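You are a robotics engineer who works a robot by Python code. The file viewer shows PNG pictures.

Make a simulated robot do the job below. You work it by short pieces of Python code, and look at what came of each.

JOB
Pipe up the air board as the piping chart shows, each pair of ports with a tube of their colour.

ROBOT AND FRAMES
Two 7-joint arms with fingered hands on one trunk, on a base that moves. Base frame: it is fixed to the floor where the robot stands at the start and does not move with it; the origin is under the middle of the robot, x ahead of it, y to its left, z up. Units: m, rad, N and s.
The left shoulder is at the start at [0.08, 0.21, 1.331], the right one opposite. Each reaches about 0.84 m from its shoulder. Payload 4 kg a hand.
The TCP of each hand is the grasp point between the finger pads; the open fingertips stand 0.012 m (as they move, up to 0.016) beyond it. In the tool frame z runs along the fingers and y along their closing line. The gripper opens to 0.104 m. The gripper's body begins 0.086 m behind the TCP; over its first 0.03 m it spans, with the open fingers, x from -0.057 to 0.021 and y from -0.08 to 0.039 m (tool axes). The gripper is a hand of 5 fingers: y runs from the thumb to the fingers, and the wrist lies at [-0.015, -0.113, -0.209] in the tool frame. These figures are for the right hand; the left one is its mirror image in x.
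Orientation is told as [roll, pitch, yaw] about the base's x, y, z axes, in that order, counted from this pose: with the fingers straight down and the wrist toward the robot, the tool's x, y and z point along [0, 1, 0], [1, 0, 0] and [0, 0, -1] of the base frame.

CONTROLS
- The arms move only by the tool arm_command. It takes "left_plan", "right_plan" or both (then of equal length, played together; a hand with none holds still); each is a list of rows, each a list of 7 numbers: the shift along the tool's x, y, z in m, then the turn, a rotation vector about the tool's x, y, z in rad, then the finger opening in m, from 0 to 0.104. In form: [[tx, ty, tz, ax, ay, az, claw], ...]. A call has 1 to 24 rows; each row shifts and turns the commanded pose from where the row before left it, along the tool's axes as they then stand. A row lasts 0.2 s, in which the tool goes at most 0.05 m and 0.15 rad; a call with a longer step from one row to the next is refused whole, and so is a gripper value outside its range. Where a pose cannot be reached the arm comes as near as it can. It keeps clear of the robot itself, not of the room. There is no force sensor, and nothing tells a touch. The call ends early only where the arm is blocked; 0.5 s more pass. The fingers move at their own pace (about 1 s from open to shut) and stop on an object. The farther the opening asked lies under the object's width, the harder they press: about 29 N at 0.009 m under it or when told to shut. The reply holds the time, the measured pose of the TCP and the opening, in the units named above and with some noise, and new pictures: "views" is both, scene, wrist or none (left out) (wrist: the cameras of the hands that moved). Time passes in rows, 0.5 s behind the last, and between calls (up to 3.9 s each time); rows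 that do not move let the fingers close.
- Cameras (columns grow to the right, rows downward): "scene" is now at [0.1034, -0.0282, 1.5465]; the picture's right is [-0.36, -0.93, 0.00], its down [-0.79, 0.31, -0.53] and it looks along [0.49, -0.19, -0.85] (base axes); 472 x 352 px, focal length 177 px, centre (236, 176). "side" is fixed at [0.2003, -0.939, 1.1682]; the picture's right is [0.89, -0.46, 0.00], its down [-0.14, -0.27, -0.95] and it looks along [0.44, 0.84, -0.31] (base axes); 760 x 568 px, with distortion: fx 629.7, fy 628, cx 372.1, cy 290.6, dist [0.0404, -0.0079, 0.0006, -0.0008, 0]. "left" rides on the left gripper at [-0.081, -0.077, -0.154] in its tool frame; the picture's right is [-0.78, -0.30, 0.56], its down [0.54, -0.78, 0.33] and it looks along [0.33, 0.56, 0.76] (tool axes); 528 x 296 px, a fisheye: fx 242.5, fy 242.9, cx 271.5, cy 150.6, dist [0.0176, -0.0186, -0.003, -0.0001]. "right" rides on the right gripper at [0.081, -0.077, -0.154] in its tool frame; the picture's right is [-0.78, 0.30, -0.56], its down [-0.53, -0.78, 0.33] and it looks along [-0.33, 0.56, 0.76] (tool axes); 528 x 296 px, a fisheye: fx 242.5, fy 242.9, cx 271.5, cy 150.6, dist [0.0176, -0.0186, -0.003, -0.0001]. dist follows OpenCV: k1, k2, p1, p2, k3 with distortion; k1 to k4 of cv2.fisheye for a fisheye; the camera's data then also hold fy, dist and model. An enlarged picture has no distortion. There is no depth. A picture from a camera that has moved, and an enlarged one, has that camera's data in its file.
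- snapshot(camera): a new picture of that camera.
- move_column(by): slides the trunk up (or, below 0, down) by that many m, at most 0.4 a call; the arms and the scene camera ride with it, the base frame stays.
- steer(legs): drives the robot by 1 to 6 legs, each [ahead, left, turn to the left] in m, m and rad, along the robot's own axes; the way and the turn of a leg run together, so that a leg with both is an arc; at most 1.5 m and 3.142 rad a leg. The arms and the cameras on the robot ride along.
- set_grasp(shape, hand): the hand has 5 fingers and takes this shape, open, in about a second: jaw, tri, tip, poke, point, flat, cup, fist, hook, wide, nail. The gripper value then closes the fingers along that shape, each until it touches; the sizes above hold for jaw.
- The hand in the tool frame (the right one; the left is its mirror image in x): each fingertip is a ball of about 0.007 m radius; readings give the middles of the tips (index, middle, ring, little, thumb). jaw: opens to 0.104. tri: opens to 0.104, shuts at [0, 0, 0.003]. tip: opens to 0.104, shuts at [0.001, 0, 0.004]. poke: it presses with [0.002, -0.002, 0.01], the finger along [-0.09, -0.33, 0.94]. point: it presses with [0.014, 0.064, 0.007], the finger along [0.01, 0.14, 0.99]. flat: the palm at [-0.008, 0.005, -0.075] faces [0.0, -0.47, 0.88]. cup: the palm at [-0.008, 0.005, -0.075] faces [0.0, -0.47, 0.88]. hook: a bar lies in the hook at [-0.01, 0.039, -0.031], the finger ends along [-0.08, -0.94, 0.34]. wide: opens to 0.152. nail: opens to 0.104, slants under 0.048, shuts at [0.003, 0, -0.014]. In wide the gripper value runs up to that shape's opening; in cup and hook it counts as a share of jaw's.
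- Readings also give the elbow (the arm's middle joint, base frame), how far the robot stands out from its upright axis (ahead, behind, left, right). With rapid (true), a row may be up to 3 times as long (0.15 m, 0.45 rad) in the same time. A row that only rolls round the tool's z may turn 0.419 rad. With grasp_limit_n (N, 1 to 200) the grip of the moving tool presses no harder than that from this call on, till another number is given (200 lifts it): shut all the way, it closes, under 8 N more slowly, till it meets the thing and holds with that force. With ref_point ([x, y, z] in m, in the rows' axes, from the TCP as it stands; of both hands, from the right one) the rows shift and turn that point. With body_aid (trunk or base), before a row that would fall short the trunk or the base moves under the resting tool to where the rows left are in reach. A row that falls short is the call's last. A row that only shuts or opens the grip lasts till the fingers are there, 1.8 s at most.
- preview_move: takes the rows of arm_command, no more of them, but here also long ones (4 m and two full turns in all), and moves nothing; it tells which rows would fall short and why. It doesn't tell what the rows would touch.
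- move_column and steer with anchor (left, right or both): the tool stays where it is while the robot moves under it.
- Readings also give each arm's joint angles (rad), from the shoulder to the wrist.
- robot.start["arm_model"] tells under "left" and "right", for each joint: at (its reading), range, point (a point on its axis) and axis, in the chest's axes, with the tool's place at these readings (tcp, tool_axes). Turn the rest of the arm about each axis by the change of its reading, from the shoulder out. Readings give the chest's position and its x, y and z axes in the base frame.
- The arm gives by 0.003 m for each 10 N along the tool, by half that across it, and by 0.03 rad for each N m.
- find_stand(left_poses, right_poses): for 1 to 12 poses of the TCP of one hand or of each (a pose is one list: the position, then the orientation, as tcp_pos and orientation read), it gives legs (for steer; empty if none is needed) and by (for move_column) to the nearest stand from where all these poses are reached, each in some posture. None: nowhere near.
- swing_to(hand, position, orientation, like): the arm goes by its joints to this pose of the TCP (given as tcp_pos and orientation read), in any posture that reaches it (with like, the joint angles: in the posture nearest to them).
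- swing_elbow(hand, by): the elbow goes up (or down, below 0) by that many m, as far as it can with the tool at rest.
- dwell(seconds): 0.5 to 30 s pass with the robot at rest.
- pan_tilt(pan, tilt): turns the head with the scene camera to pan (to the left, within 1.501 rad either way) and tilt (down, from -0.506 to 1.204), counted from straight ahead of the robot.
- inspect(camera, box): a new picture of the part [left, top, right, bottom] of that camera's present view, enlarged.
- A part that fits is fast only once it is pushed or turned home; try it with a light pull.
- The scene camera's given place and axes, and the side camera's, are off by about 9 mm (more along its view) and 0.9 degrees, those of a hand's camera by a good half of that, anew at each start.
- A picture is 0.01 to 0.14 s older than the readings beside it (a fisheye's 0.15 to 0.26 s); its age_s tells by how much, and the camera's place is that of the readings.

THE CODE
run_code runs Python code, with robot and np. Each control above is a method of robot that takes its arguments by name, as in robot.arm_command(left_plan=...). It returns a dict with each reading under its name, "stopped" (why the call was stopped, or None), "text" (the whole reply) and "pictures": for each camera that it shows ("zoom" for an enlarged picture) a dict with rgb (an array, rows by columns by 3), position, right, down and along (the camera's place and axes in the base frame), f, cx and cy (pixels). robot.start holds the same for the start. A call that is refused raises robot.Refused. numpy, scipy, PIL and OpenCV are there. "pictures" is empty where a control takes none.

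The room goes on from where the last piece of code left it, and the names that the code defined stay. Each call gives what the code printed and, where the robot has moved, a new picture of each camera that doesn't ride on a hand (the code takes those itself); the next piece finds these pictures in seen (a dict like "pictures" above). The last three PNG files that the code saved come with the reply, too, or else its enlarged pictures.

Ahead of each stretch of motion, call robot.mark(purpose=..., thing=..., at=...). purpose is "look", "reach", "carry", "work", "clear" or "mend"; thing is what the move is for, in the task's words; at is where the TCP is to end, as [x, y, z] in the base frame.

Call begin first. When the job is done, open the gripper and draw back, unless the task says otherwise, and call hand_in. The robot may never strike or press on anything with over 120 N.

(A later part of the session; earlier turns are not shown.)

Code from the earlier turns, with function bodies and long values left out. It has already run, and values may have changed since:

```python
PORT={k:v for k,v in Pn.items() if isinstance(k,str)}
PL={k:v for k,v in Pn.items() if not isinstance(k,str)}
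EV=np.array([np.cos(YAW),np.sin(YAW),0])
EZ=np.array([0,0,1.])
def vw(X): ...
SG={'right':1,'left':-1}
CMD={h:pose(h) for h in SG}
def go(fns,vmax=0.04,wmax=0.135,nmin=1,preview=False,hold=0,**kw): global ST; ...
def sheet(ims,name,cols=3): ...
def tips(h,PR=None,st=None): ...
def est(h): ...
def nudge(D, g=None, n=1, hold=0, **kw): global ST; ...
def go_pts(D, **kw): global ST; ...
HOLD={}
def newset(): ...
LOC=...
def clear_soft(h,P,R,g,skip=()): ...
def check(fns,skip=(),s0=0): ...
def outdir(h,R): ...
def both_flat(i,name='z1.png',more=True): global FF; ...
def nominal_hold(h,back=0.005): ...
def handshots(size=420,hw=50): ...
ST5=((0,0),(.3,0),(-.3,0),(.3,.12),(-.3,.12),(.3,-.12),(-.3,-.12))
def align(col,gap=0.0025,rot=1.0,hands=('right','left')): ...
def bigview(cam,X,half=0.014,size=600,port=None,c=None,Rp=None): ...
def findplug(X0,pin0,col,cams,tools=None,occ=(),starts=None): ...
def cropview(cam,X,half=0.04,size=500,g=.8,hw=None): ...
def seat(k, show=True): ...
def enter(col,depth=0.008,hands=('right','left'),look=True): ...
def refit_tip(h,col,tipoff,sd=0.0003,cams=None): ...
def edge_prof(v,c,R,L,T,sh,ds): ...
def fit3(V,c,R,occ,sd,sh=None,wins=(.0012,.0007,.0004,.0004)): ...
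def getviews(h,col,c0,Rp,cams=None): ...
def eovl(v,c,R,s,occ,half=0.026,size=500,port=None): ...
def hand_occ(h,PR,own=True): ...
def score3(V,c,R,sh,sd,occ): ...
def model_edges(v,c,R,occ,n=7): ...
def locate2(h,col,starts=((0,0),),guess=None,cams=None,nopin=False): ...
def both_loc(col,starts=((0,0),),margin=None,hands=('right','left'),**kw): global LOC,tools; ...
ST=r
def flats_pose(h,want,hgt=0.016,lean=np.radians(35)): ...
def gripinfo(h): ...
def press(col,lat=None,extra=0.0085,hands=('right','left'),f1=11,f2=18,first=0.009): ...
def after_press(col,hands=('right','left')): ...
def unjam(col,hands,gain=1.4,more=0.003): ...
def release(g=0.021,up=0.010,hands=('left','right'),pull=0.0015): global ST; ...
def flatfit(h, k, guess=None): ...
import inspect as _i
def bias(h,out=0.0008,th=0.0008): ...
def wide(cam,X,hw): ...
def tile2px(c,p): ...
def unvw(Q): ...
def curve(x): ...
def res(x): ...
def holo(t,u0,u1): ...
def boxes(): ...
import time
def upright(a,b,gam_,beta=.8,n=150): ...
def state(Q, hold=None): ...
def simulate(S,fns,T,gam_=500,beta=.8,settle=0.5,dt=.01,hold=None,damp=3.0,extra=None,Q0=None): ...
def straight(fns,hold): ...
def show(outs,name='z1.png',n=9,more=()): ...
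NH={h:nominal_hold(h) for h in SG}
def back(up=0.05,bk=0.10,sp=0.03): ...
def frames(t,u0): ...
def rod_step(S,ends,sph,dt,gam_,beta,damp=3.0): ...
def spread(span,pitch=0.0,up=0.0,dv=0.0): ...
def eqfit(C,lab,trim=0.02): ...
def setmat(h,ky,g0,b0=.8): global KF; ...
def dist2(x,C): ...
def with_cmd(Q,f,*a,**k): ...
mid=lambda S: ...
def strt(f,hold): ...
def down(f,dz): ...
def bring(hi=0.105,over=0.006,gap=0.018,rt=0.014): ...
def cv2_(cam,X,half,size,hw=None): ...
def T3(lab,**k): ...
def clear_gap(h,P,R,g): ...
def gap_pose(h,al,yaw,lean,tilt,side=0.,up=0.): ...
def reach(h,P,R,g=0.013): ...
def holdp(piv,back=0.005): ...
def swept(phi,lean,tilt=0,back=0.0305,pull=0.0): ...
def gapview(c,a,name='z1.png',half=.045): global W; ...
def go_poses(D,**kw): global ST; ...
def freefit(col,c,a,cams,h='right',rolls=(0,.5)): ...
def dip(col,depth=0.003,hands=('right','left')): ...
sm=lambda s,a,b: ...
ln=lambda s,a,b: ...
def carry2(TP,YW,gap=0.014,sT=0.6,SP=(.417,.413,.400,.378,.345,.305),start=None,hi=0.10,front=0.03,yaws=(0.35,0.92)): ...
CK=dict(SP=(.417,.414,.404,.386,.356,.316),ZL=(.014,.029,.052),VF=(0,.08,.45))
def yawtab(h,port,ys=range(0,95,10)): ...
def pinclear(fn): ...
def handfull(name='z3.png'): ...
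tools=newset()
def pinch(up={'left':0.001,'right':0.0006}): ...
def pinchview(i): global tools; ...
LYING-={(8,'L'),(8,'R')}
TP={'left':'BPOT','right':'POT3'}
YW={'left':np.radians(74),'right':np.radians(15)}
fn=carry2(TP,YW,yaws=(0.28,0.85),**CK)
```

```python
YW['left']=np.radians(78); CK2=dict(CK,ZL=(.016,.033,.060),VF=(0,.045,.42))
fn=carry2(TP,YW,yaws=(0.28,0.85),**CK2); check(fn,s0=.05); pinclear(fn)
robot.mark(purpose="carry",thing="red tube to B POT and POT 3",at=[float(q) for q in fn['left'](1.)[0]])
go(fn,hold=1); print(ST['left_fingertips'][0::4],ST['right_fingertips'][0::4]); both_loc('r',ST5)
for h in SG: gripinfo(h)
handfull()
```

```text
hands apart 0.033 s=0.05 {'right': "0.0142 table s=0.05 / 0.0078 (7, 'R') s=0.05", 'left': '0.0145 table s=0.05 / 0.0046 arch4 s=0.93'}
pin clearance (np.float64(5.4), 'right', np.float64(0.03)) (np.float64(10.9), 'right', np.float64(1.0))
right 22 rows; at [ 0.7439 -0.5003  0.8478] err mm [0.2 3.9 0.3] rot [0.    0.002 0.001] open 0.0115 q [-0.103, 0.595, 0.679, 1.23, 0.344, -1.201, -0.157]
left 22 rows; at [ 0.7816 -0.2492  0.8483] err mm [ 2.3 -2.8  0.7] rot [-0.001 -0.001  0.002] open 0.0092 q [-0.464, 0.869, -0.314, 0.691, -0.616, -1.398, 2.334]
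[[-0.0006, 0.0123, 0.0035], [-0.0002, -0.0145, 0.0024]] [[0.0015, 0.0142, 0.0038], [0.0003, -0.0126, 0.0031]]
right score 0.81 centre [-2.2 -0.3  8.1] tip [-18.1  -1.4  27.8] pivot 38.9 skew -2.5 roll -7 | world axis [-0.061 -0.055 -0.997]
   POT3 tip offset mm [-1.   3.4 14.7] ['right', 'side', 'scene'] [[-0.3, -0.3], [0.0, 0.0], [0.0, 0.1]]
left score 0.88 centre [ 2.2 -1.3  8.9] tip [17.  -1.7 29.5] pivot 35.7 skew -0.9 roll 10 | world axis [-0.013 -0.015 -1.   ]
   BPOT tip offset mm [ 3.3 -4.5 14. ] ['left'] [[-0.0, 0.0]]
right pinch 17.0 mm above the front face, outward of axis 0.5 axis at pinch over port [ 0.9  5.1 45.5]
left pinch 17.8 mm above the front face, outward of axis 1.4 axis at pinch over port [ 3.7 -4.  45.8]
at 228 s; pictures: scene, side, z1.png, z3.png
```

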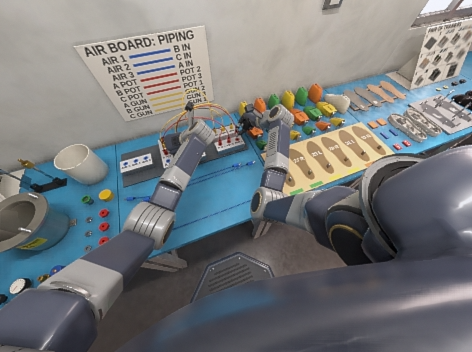

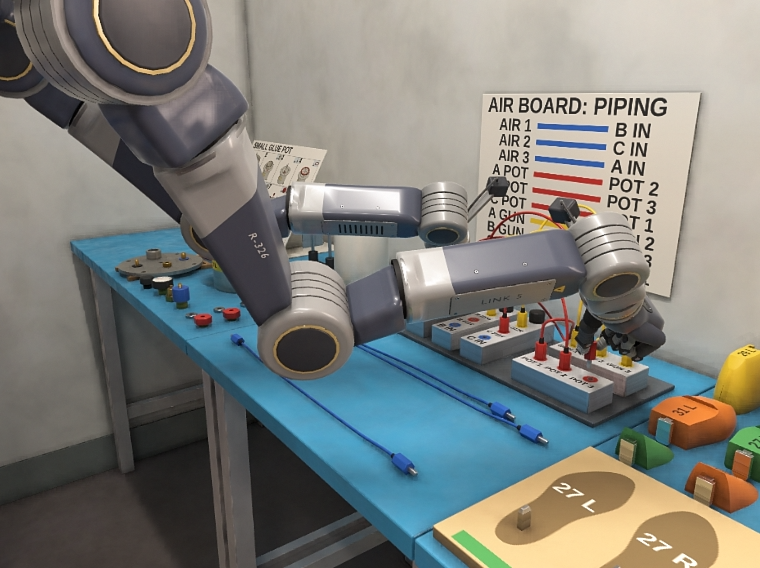

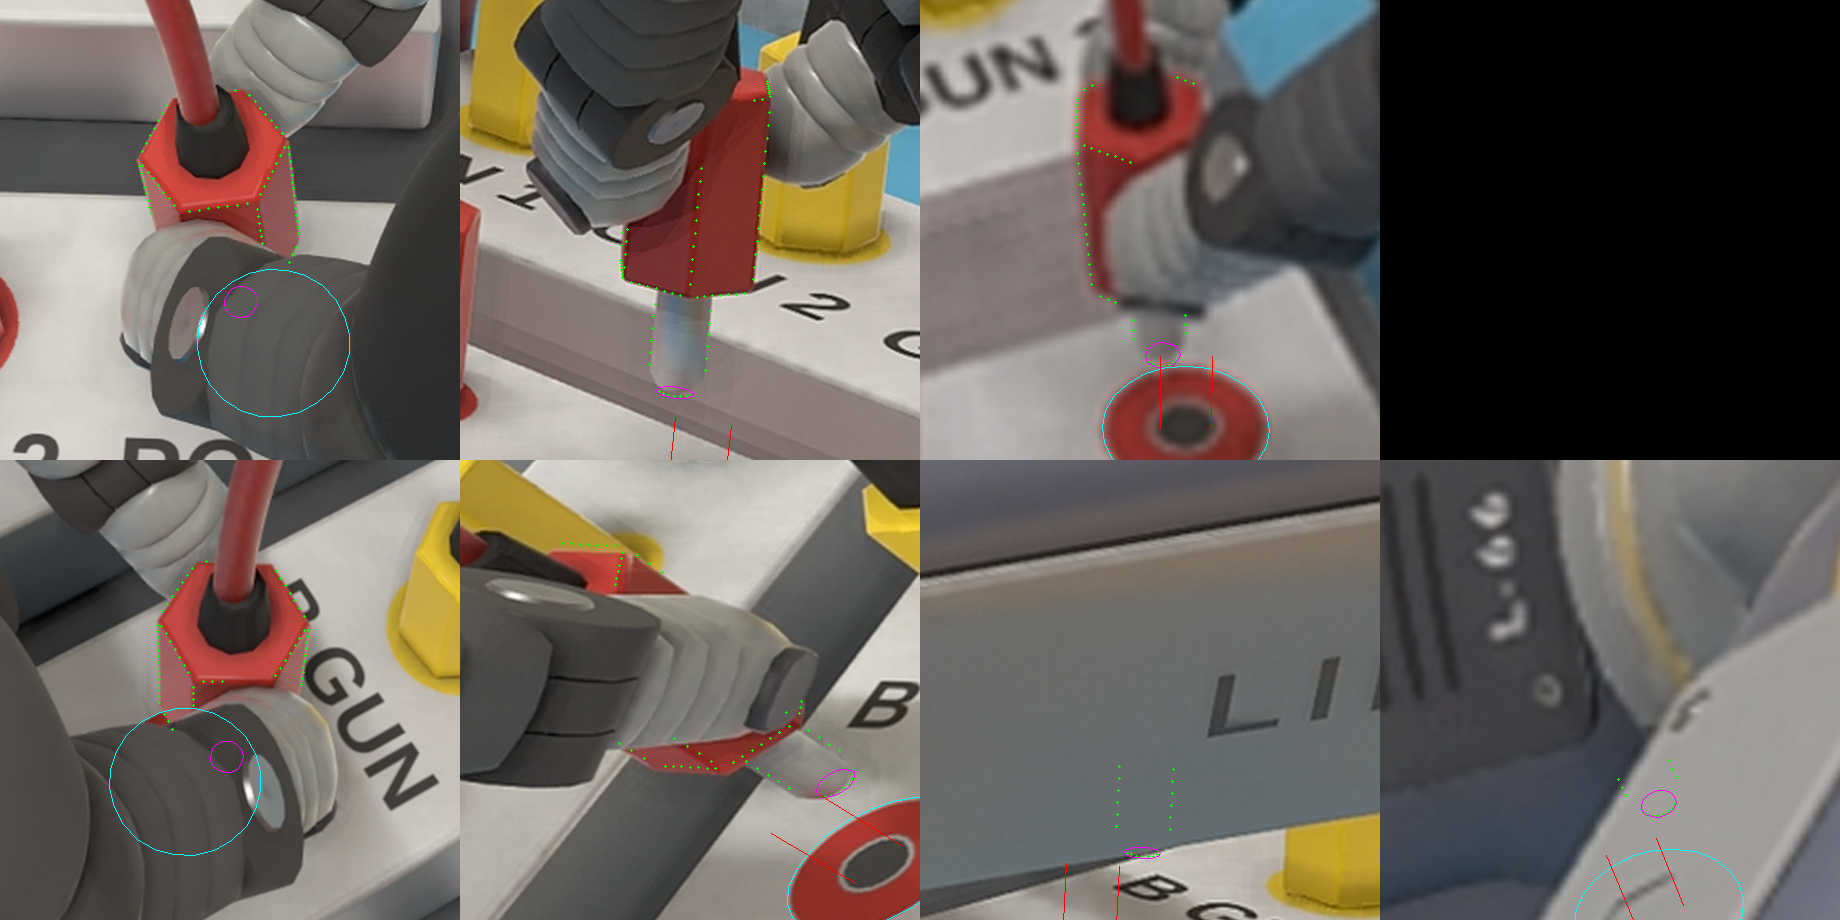

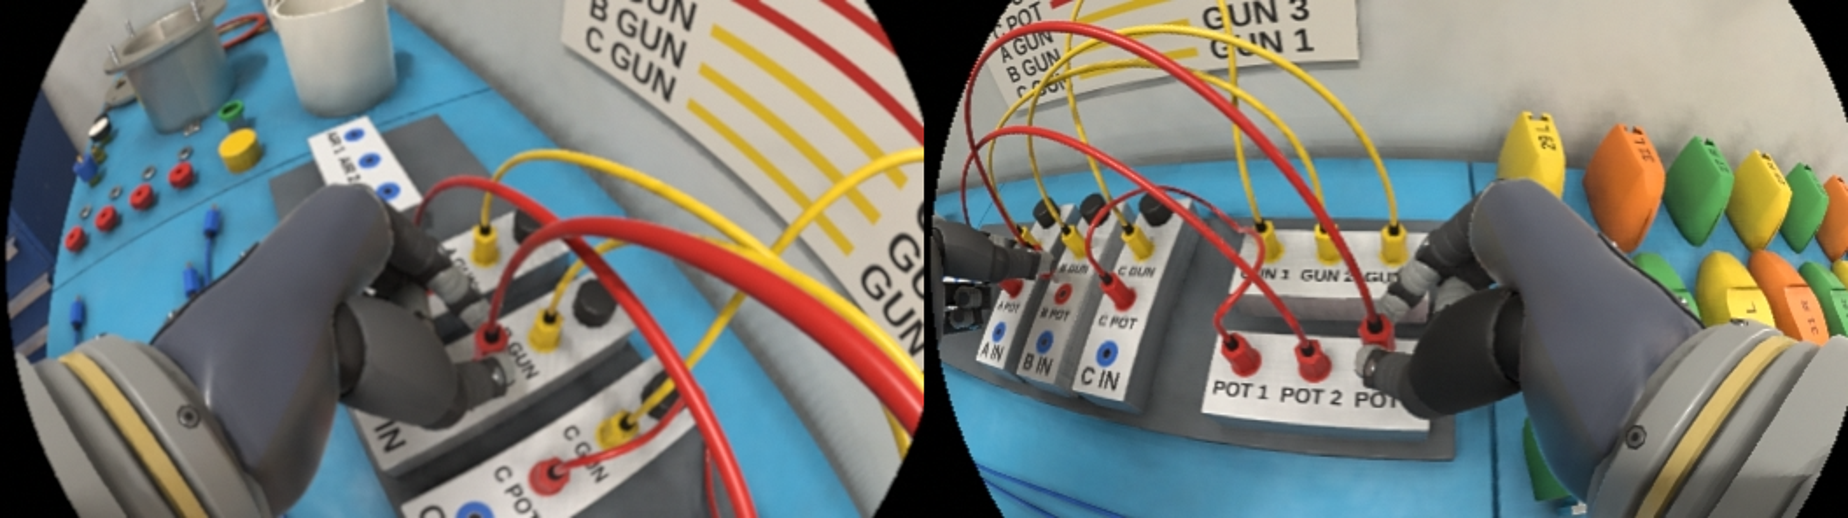

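```python
exec(_i.getsource(locate2).replace("v['frac']>0.12 or v['own']","v['frac']>(0.04 if v['cam'] in SG else 0.12) or v['own']"))
both_loc('r',starts=((0,0),(.2,0)),hands=('left',))
robot.mark(purpose="carry",thing="red plugs over B POT and POT 3",at=[float(q) for q in PORT['BPOT']+EZ*0.035])
align('r')
for h in SG: gripinfo(h)
```

```text
left score 0.82 centre [ 2.8 -0.7  9.7] tip [17.6  0.  30.4] pivot 35.4 skew 1.7 roll 11 | world axis [ 0.001  0.029 -1.   ]
   BPOT tip offset mm [ 3.7 -2.8 13. ] ['left', 'right'] [[0.1, -0.3], [0.1, 0.3]]
hands apart 0.098 s=0.00 {'right': '0.0246 POT s=1.00 / 0.0278 arch4 s=0.00', 'left': '0.0258 B s=1.00 / 0.0070 arch4 s=0.00'}
right 3 rows; at [ 0.743  -0.5062  0.8356] err mm [-0.2 -0.5 -0.1] rot [-0.006  0.002 -0.002] open 0.0115 q [-0.084, 0.564, 0.712, 1.192, 0.461, -1.147, -0.251]
left 3 rows; at [ 0.7759 -0.2429  0.8358] err mm [-2.3  2.3 -1.9] rot [ 0.008  0.004 -0.003] open 0.0107 q [-0.45, 0.827, -0.309, 0.735, -0.611, -1.386, 2.335]
right score 0.84 centre [-2.1  0.2  8. ] tip [-18.3   0.4  27.5] pivot 39.7 skew 0.3 roll -6 | world axis [ 0.044 -0.034 -0.998]
   POT3 tip offset mm [ 1.7 -1.9  2.2] ['right', 'side', 'scene'] [[-0.9, -0.1], [0.0, -0.0], [0.1, 0.0]]
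left score 0.83 centre [ 2.8 -0.9  8.2] tip [17.5 -0.8 29. ] pivot 35.3 skew 0.4 roll 11 | world axis [-0.005 -0.015 -1.   ]
   BPOT tip offset mm [-2.6  1.9  2.4] ['left', 'right'] [[-0.1, -0.2], [0.3, -0.0]]
right pinch 16.7 mm above the front face, outward of axis 0.8 axis at pinch over port [ 0.3 -0.8 32.9]
left pinch 16.7 mm above the front face, outward of axis -0.7 axis at pinch over port [-2.5  2.3 33. ]
at 230 s; pictures: scene, side, z1.png
```

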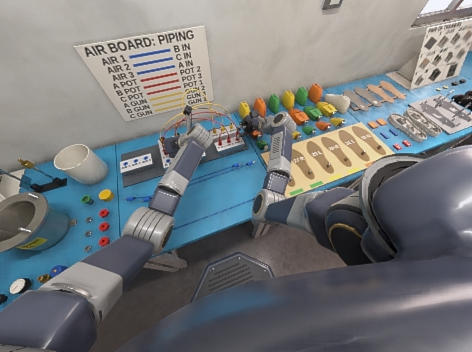

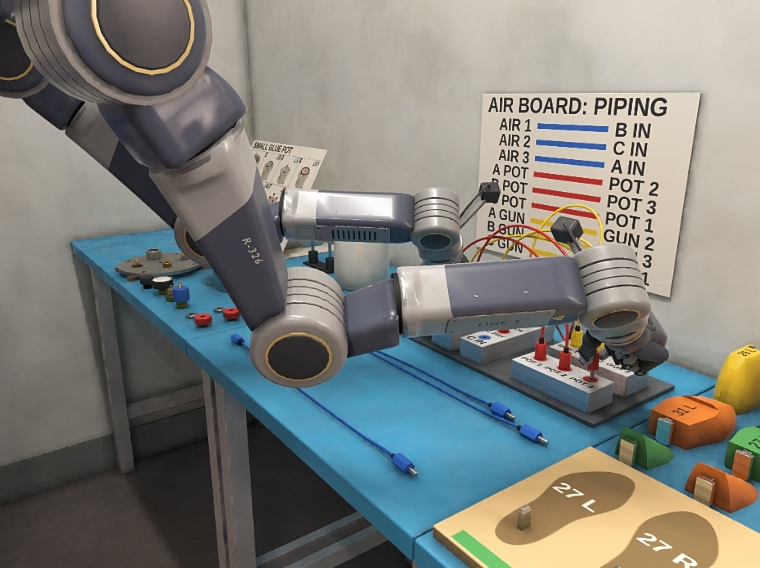

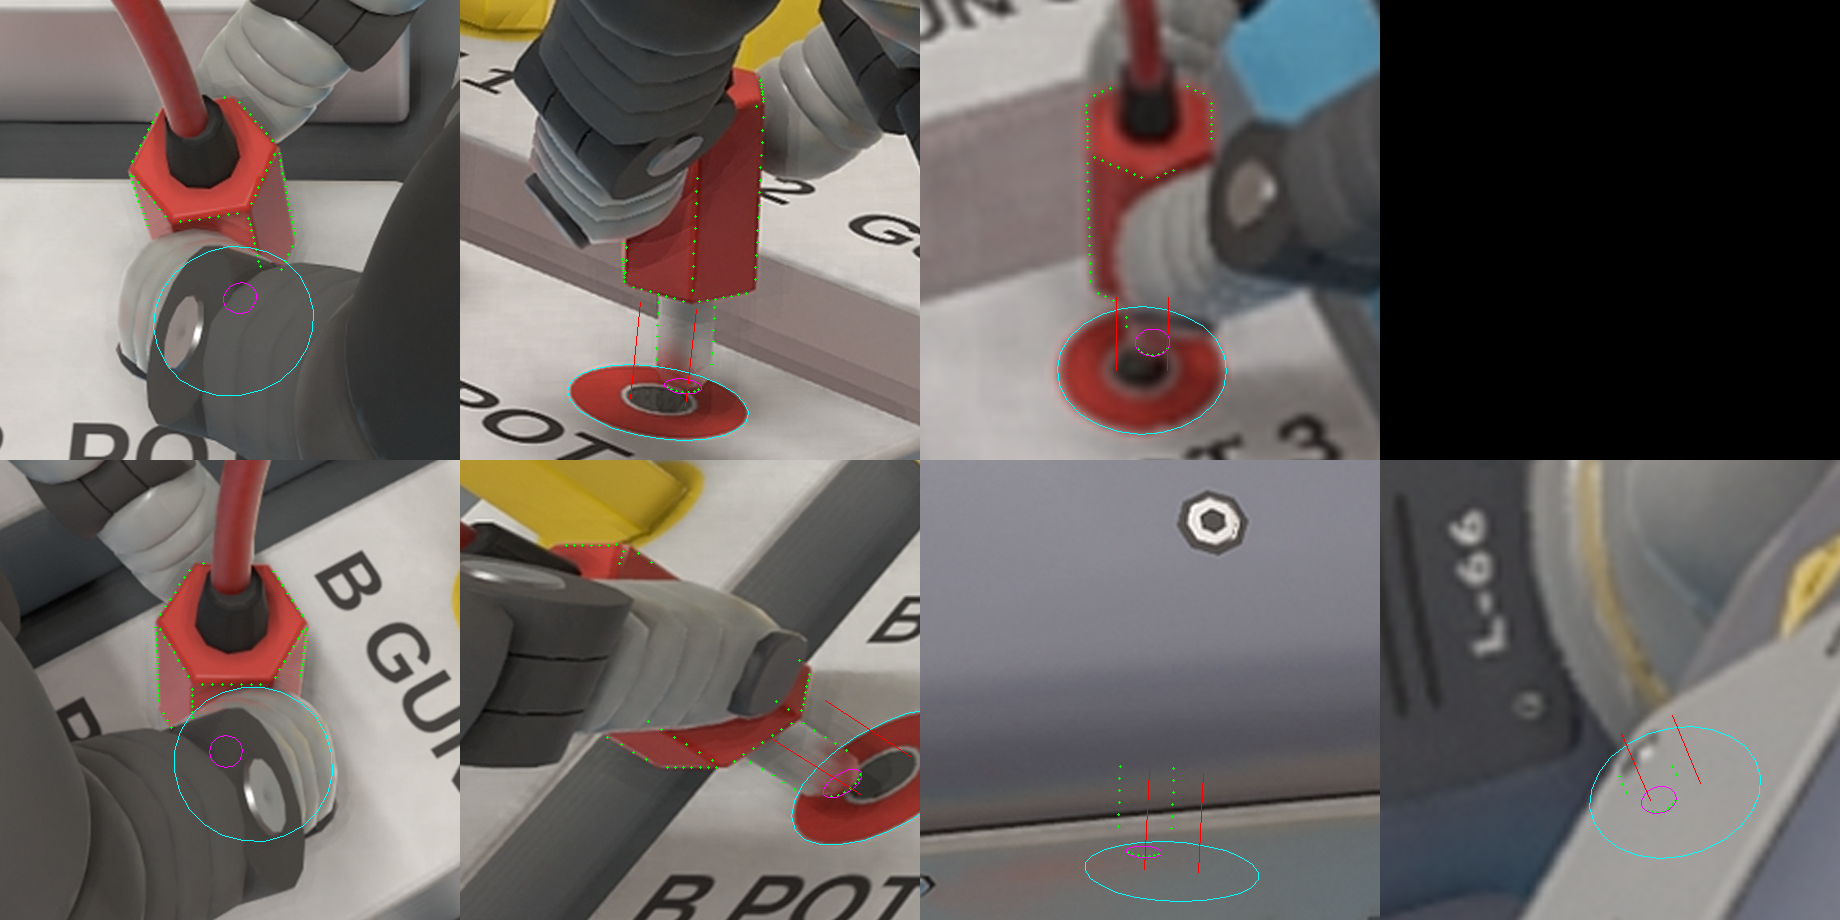

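```python
robot.mark(purpose="work",thing="push the red plugs into B POT and POT 3",at=[float(q) for q in PORT['BPOT']+EZ*0.02])
dip('r',0.0022)
```

```text
right at [ 0.7416 -0.5073  0.8313] err mm [ 0.  -2.7  0.5] rot [ 0.009  0.    -0.001] open 0.0109 
left at [ 0.7778 -0.2458  0.8325] err mm [-1.4 -1.   0.7] rot [ 0.001 -0.002 -0.   ] open 0.011 
[[-0.0006, 0.0127, 0.0051], [-0.0009, -0.0144, 0.0035]] [[0.0015, 0.0142, 0.0038], [-0.0009, -0.0124, 0.0035]]
right score 0.84 centre [-1.2 -1.1  9.5] tip [-17.2  -1.2  29.2] pivot 39.2 skew -0.2 roll -11 | world axis [ 0.038 -0.013 -0.999]
   POT3 tip offset mm [-0.1  0.  -2.2] ['right', 'side', 'scene'] [[-0.6, -0.2], [0.1, -0.1], [0.1, 0.2]]
left score 0.81 centre [ 2.7 -1.1  7.5] tip [17.6 -2.9 28. ] pivot 35.9 skew -4.2 roll 13 | world axis [-0.031 -0.092 -0.995]
   BPOT tip offset mm [-2.  -3.  -0.2] ['left', 'right'] [[-0.1, -0.1], [0.2, 0.0]]
right pinch 16.9 mm above the front face, outward of axis 2.5 axis at pinch over port [-1.3  0.4 28.7]
left pinch 16.0 mm above the front face, outward of axis -0.9 axis at pinch over port [-1.1 -0.3 29.7]
at 231 s; pictures: scene, side, z1.png
```

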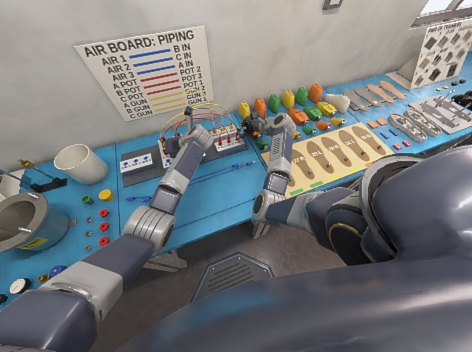

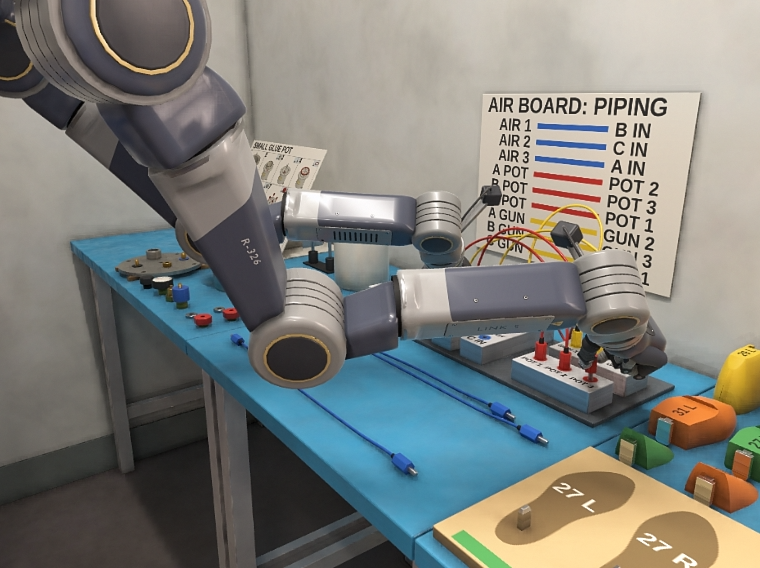

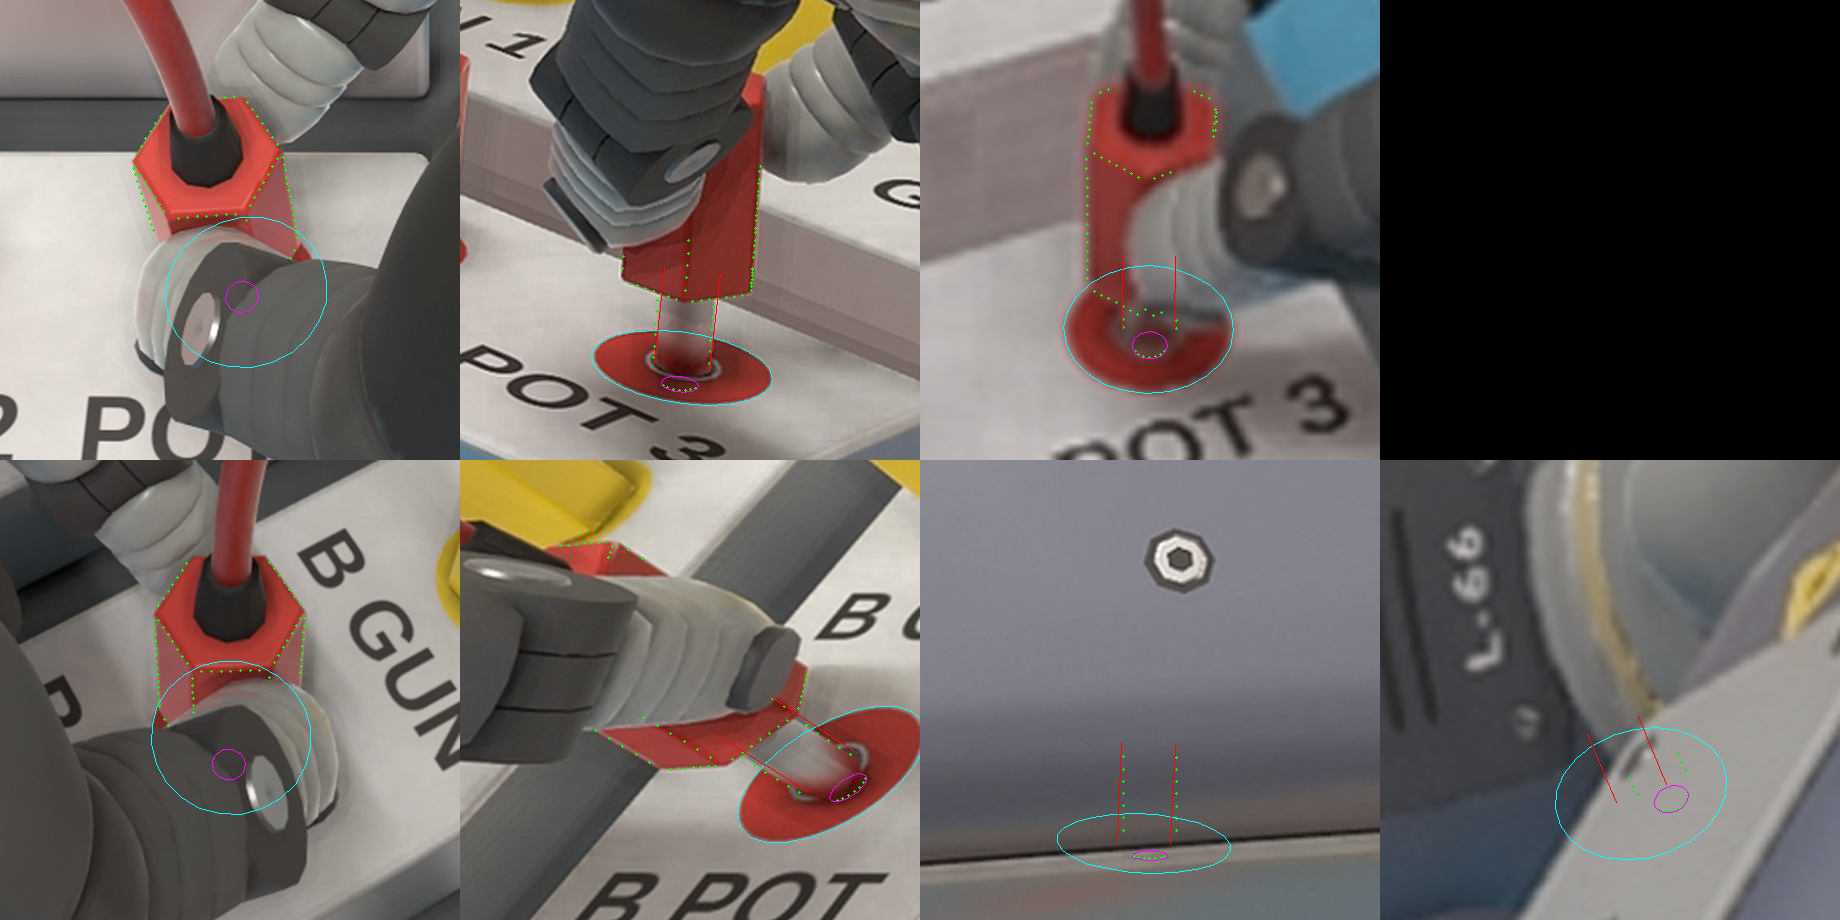

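```python
Pl=tools['left'][0]; CMD['left']=tools['left']; Pr=CMD['right'][0]+unvw([.0012,.0009,0])
r=go_pts({'left':[Pl+EZ*.003,Pl+EZ*.003+unvw([.0014,.0016,0]),Pl+EZ*.003+unvw([.0014,.0016,0])],'right':[Pr,Pr-EZ*.002,Pr-EZ*.004]}); print(r['left_fingertips'][0::4],r['right_fingertips'][0::4])
both_loc('r',starts=((0,0),(.2,0),(-.2,0)))
for h in SG: gripinfo(h)
```

```text
left at [ 0.7778 -0.2428  0.8354] err mm [-1.7  1.5 -0.6] rot [ 0.001  0.002 -0.   ] open 0.0131 
right at [ 0.7431 -0.5062  0.8283] err mm [ 0.3 -2.5  1.5] rot [ 0.01   0.001 -0.001] open 0.0104 
[[-0.0015, 0.0128, 0.0044], [-0.001, -0.014, 0.0032]] [[0.0014, 0.0129, 0.0039], [-0.0002, -0.0119, 0.0024]]
right score 0.75 centre [-0.3 -0.8  8.8] tip [-17.1  -1.1  27.8] pivot 41.4 skew -0.8 roll -14 | world axis [ 0.02  -0.048 -0.999]
   POT3 tip offset mm [ 0.6  0.3 -4. ] ['right', 'side', 'scene'] [[-0.7, -0.4], [-0.0, 0.0], [0.1, -0.1]]
left score 0.84 centre [ 3.1 -1.4  7.7] tip [17.8 -1.  28.4] pivot 35.6 skew 0.8 roll 13 | world axis [-0.008 -0.007 -1.   ]
   BPOT tip offset mm [-1.4  1.7  1.3] ['left', 'right'] [[-0.1, -0.1], [0.2, 0.0]]
right pinch 16.2 mm above the front face, outward of axis 2.9 axis at pinch over port [-0.   1.7 26.2]
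left pinch 17.1 mm above the front face, outward of axis -1.2 axis at pinch over port [-1.1  1.9 32.4]
at 232 s; pictures: scene, side, z1.png
```

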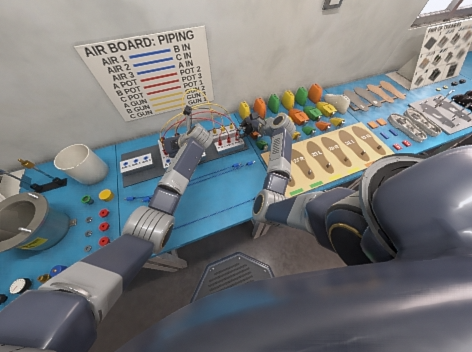

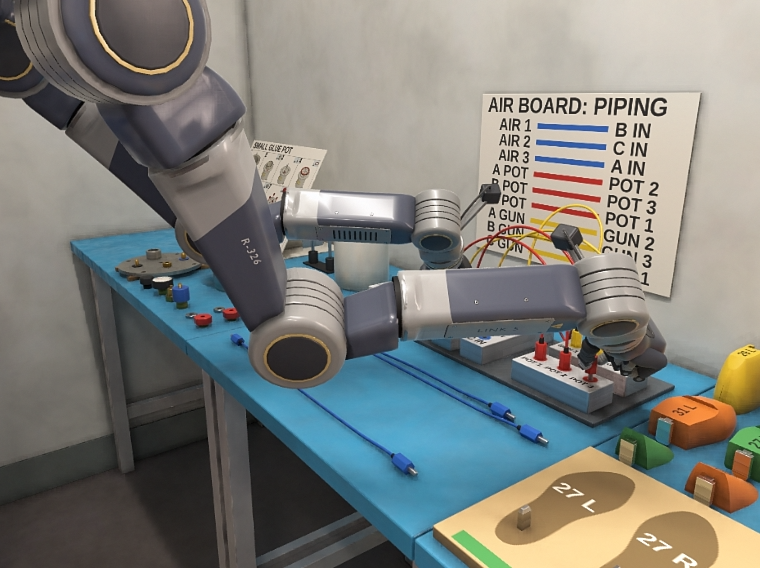

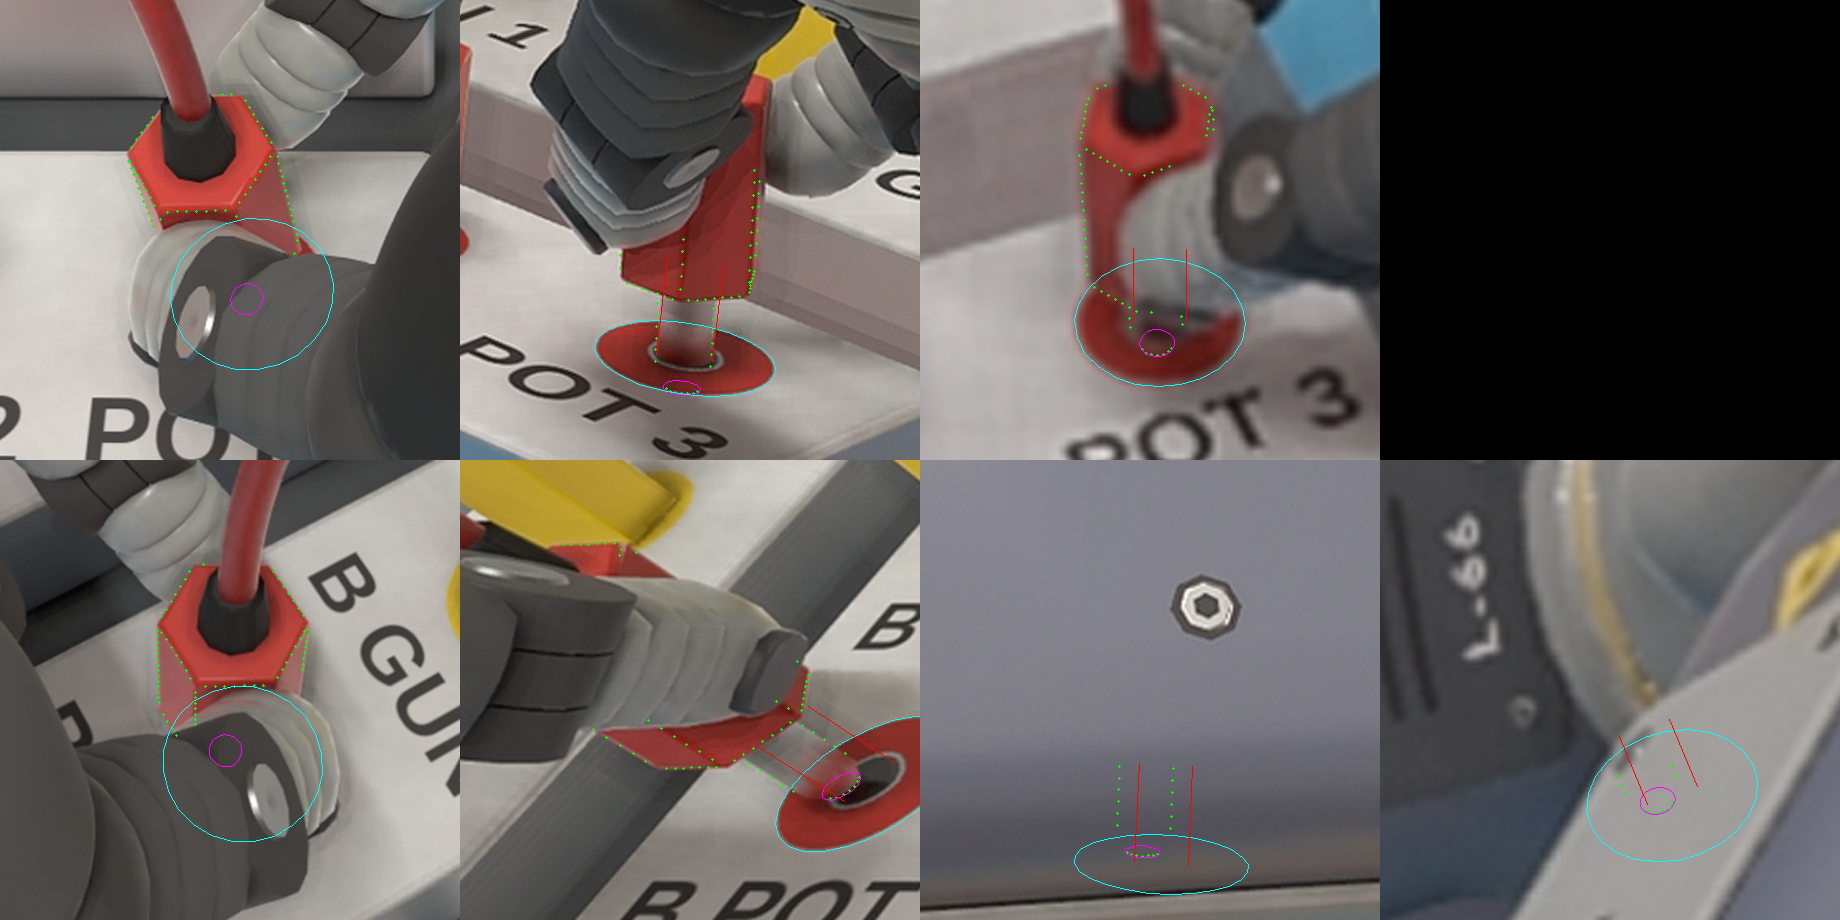

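```python
CMD['left']=tools['left']; P=tools['left'][0]+unvw([.0016,-.0012,0])
r=go_pts({'left':[P,P,P-EZ*.002,P-EZ*.0042]}); print(r['left_fingertips'][0::4],r['right_fingertips'][0::4])
both_loc('r',starts=((0,0),(.2,0),(-.2,0)))
for h in SG: gripinfo(h)
```

```text
left at [ 0.7791 -0.2445  0.8313] err mm [-1.  -0.3  0.6] rot [ 0.001 -0.001  0.002] open 0.0132 
[[-0.0015, 0.0128, 0.0044], [-0.001, -0.014, 0.0032]] [[0.0012, 0.012, 0.004], [-0.0002, -0.0119, 0.0024]]
right score 0.75 centre [-0.4 -0.9  8.4] tip [-17.1  -0.6  27.5] pivot 41.2 skew 0.5 roll -19 | world axis [ 0.043 -0.051 -0.998]
   POT3 tip offset mm [ 0.7  0.  -4.1] ['right', 'side', 'scene'] [[0.1, -0.6], [-0.1, 0.0], [0.1, -0.0]]
left score 0.80 centre [ 2.  -1.9  7.1] tip [17.8 -1.9 27. ] pivot 38.6 skew -0.1 roll 17 | world axis [-0.061 -0.013 -0.998]
   BPOT tip offset mm [-0.3 -0.4 -1.2] ['left', 'right'] [[-0.1, -0.2], [0.3, 0.1]]
right pinch 15.9 mm above the front face, outward of axis 2.7 axis at pinch over port [-0.6  1.5 25.8]
left pinch 16.0 mm above the front face, outward of axis -0.4 axis at pinch over port [ 1.5  0.  28.8]
at 233 s; pictures: scene, side, z1.png
```

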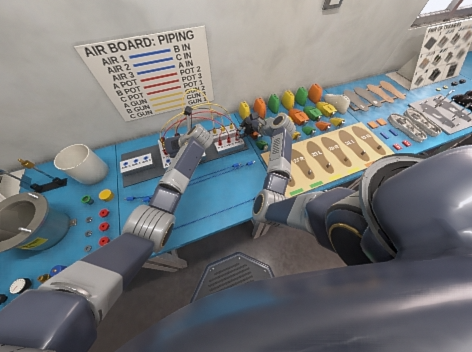

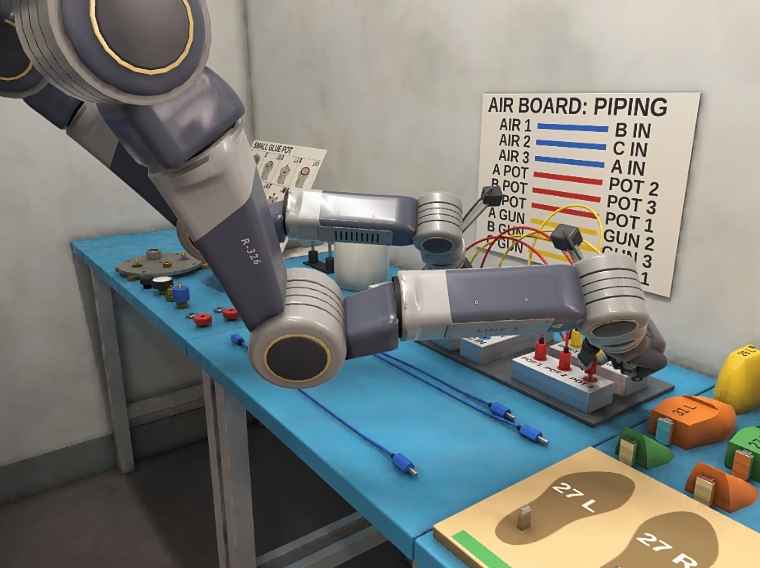

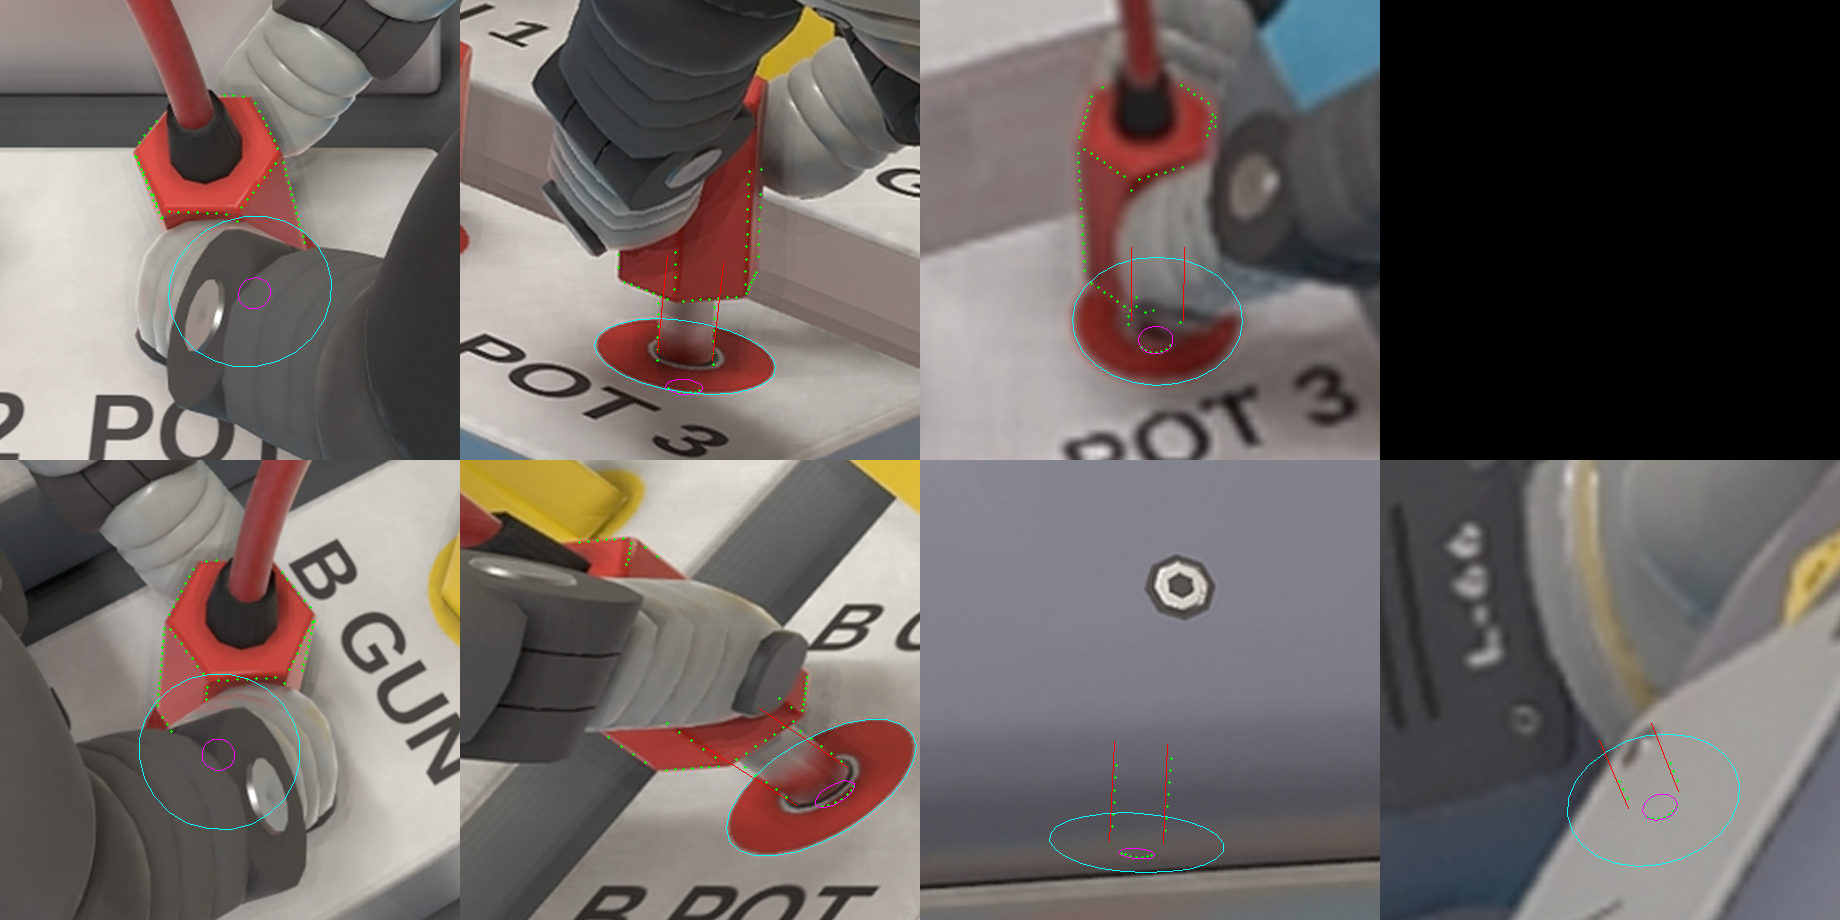

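```python
Pl=CMD['left'][0]+unvw([-.0013,0,0]); Rl=CMD['left'][1]
P,R=tools['right']; T=tips('right',tools['right']); m=(T[0]+T[4])/2; Pr0,Rr=CMD['right']
d=(PORT['POT3']+EZ*0.0265-m); d[2]=(P-Pr0)[2]*1.0+0.0005; print(np.round(vw(d)*1000,1))
go_poses({'left':[(Pl,Rl,0.),(Pl-EZ*.002,Rl,0.),(Pl-EZ*.004,Rl,0.),(Pl-EZ*.0052,Rl,0.)],'right':[(Pr0+EZ*d[2],Rr,0.),(Pr0+EZ*d[2],Rr,0.022),(Pr0+d,Rr,.022),(Pr0+d,Rr,.022)]})
print(ST['left_fingertips'][0::4],ST['right_fingertips'][0::4])
tl=est('right')[0]; c,Rp=LOC['right'][:2]; HOLD['right']=(tl[1].T@(c-tl[0]),tl[1].T@Rp)
both_loc('r',starts=((0,0),(.2,0),(-.2,0)))
for h in SG: gripinfo(h)
```

```text
[0.4 1.4 1.9]
left at [ 0.7782 -0.2443  0.8269] err [-0.5 -0.2  1.4] 0.0118 
right at [ 0.7425 -0.504   0.8286] err [-0.7 -1.7 -0.1] 0.022 
[[-0.0015, 0.0128, 0.0044], [0.0004, -0.0132, 0.0021]] [[-0.0004, 0.0176, 0.0034], [-0.0002, -0.0194, 0.0025]]
right score 0.75 centre [-2.7 -0.9  7.6] tip [-19.9  -1.5  26.3] pivot 42.7 skew -1.3 roll -19 | world axis [ 0.004 -0.068 -0.998]
   POT3 tip offset mm [-0.4 -0.3 -4. ] ['right', 'side', 'scene'] [[0.3, -0.3], [-0.0, -0.0], [0.0, 0.0]]
left score 0.81 centre [ 0.7 -1.5  5.7] tip [15.9 -4.3 25.8] pivot 37.2 skew -6.5 roll 17 | world axis [-0.058 -0.126 -0.99 ]
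   BPOT tip offset mm [-1.1 -1.9 -3.7] ['left', 'right'] [[-0.4, -0.1], [0.4, -0.1]]
right pinch 16.4 mm above the front face, outward of axis 1.5 axis at pinch over port [-0.5  1.8 26.3]
left pinch 14.2 mm above the front face, outward of axis 0.6 axis at pinch over port [ 0.6  1.6 24.3]
at 234 s; pictures: scene, side, z1.png
```

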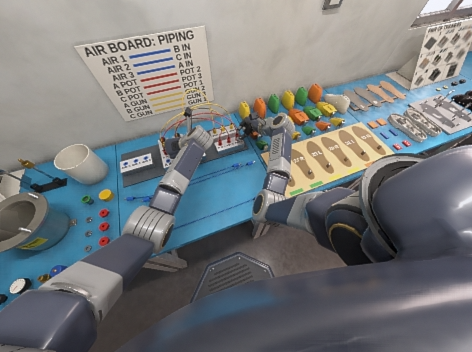

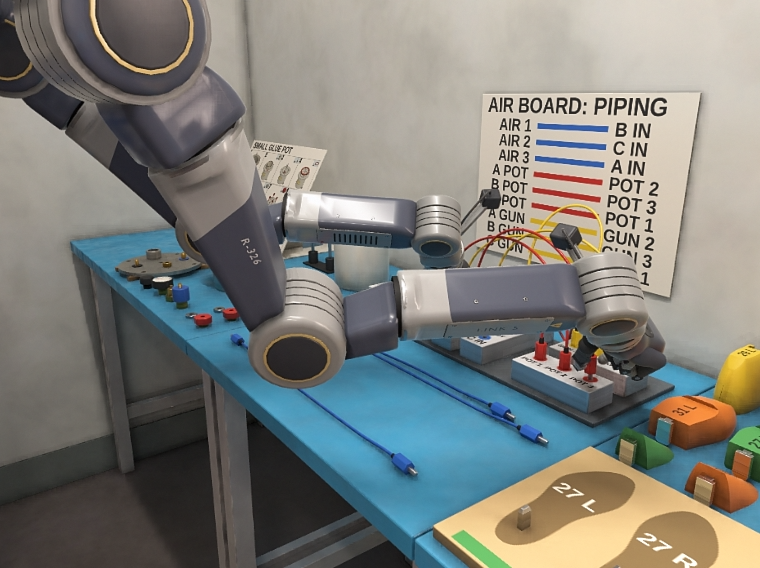

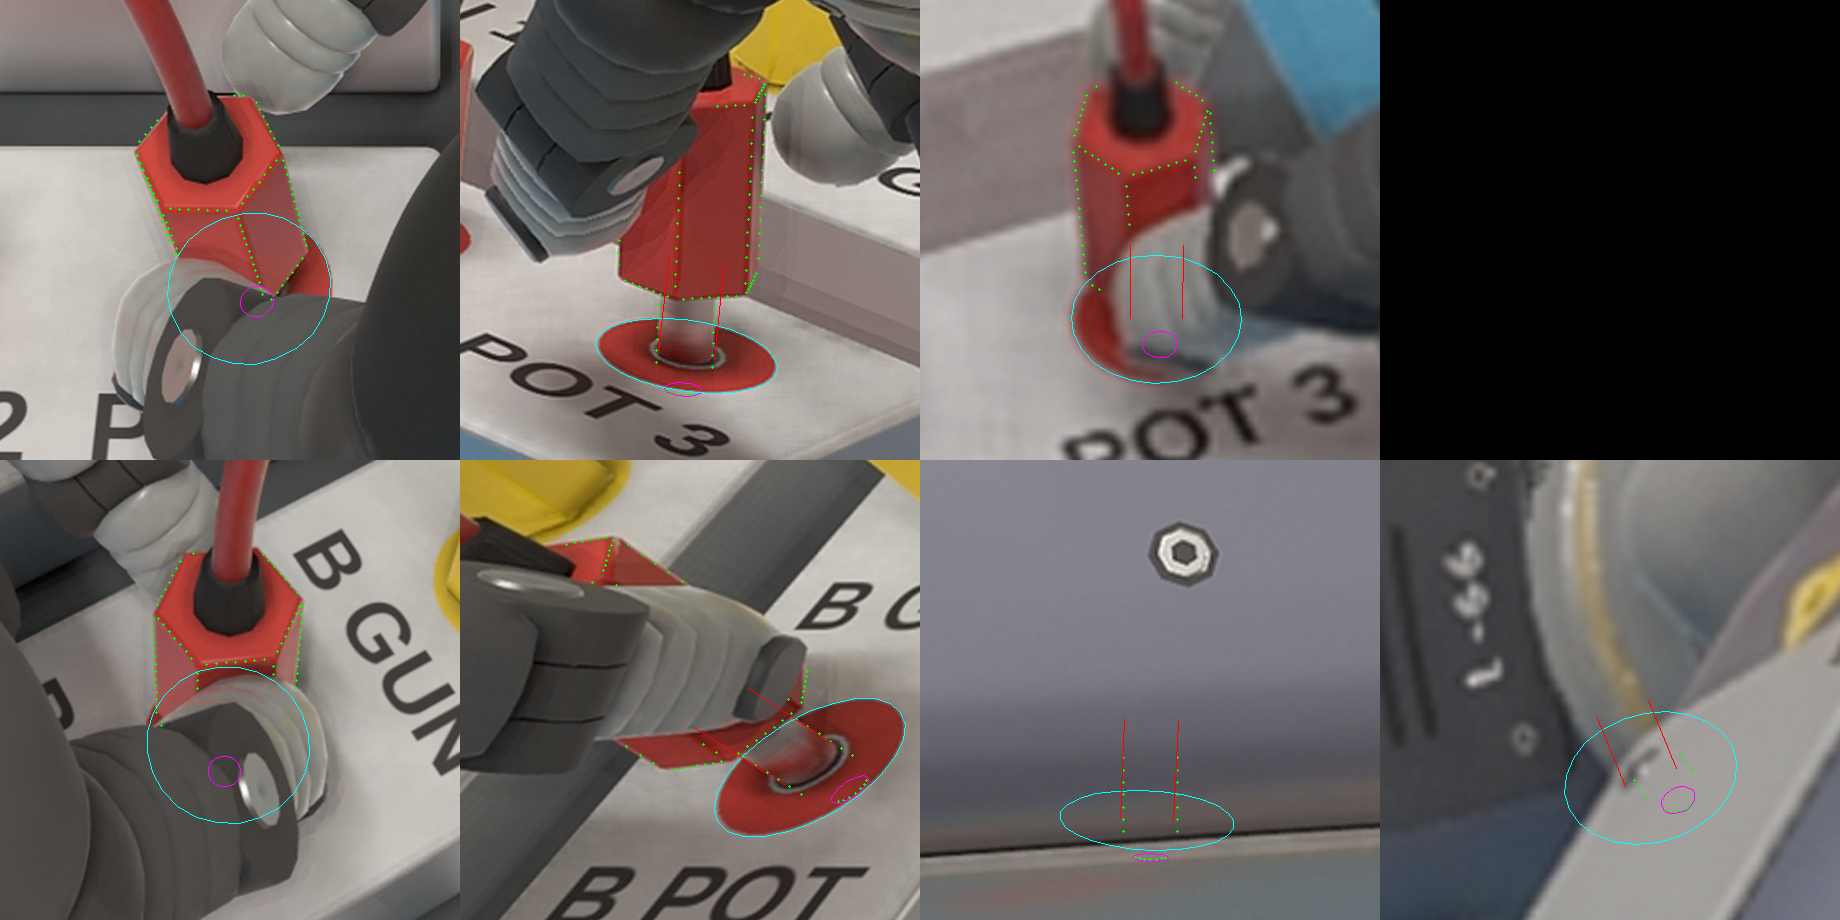

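```python
Pl,Rl=CMD['left']; Pr,Rr=CMD['right']; Pl=Pl+unvw([-.0008,-.0018,-.0008]); Pr=Pr-outdir('right',Rr)*0.0013+EV*.0005
go_poses({'left':[(Pl,Rl,0.),(Pl,Rl,0.),(Pl,Rl,0.)],'right':[(Pr,Rr,.022),(Pr,Rr,0.),(Pr,Rr,0.)]},grasp_limit_n=7)
print(ST['left_fingertips'][0::4],ST['right_fingertips'][0::4])
tl=est('right')[0]; c,Rp=LOC['right'][:2]; HOLD['right']=(tl[1].T@(c-tl[0]),tl[1].T@Rp)
both_loc('r',starts=((0,0),(.2,0),(-.2,0)))
for h in SG: gripinfo(h)
```

```text
left at [ 0.7782 -0.2442  0.8255] err [0.3 1.7 0.8] 0.0096 
right at [ 0.7439 -0.5041  0.828 ] err [-0.2 -3.  -0.7] 0.0107 
[[-0.001, 0.0119, 0.0051], [0.0004, -0.0132, 0.0021]] [[0.0003, 0.0121, 0.0037], [0.0005, -0.0118, 0.0025]]
right score 0.80 centre [-1.9  0.2  7. ] tip [-19.5  -1.3  25.3] pivot 43.9 skew -3.5 roll -20 | world axis [-0.041 -0.077 -0.996]
   POT3 tip offset mm [ 0.1 -0.3 -3.7] ['right', 'side', 'scene'] [[0.0, -0.5], [-0.0, 0.0], [0.0, 0.0]]
left score 0.79 centre [ 1.3 -0.3  6.1] tip [15.9 -1.3 26.8] pivot 35.3 skew -2.3 roll 16 | world axis [-0.014 -0.067 -0.998]
   BPOT tip offset mm [-0.4 -1.  -6. ] ['left', 'right'] [[-0.3, -0.0], [0.2, -0.0]]
right pinch 15.8 mm above the front face, outward of axis 1.0 axis at pinch over port [ 1.3  2.  26. ]
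left pinch 14.3 mm above the front face, outward of axis 0.2 axis at pinch over port [ 0.   0.9 22.3]
at 236 s; pictures: scene, side, z1.png
```

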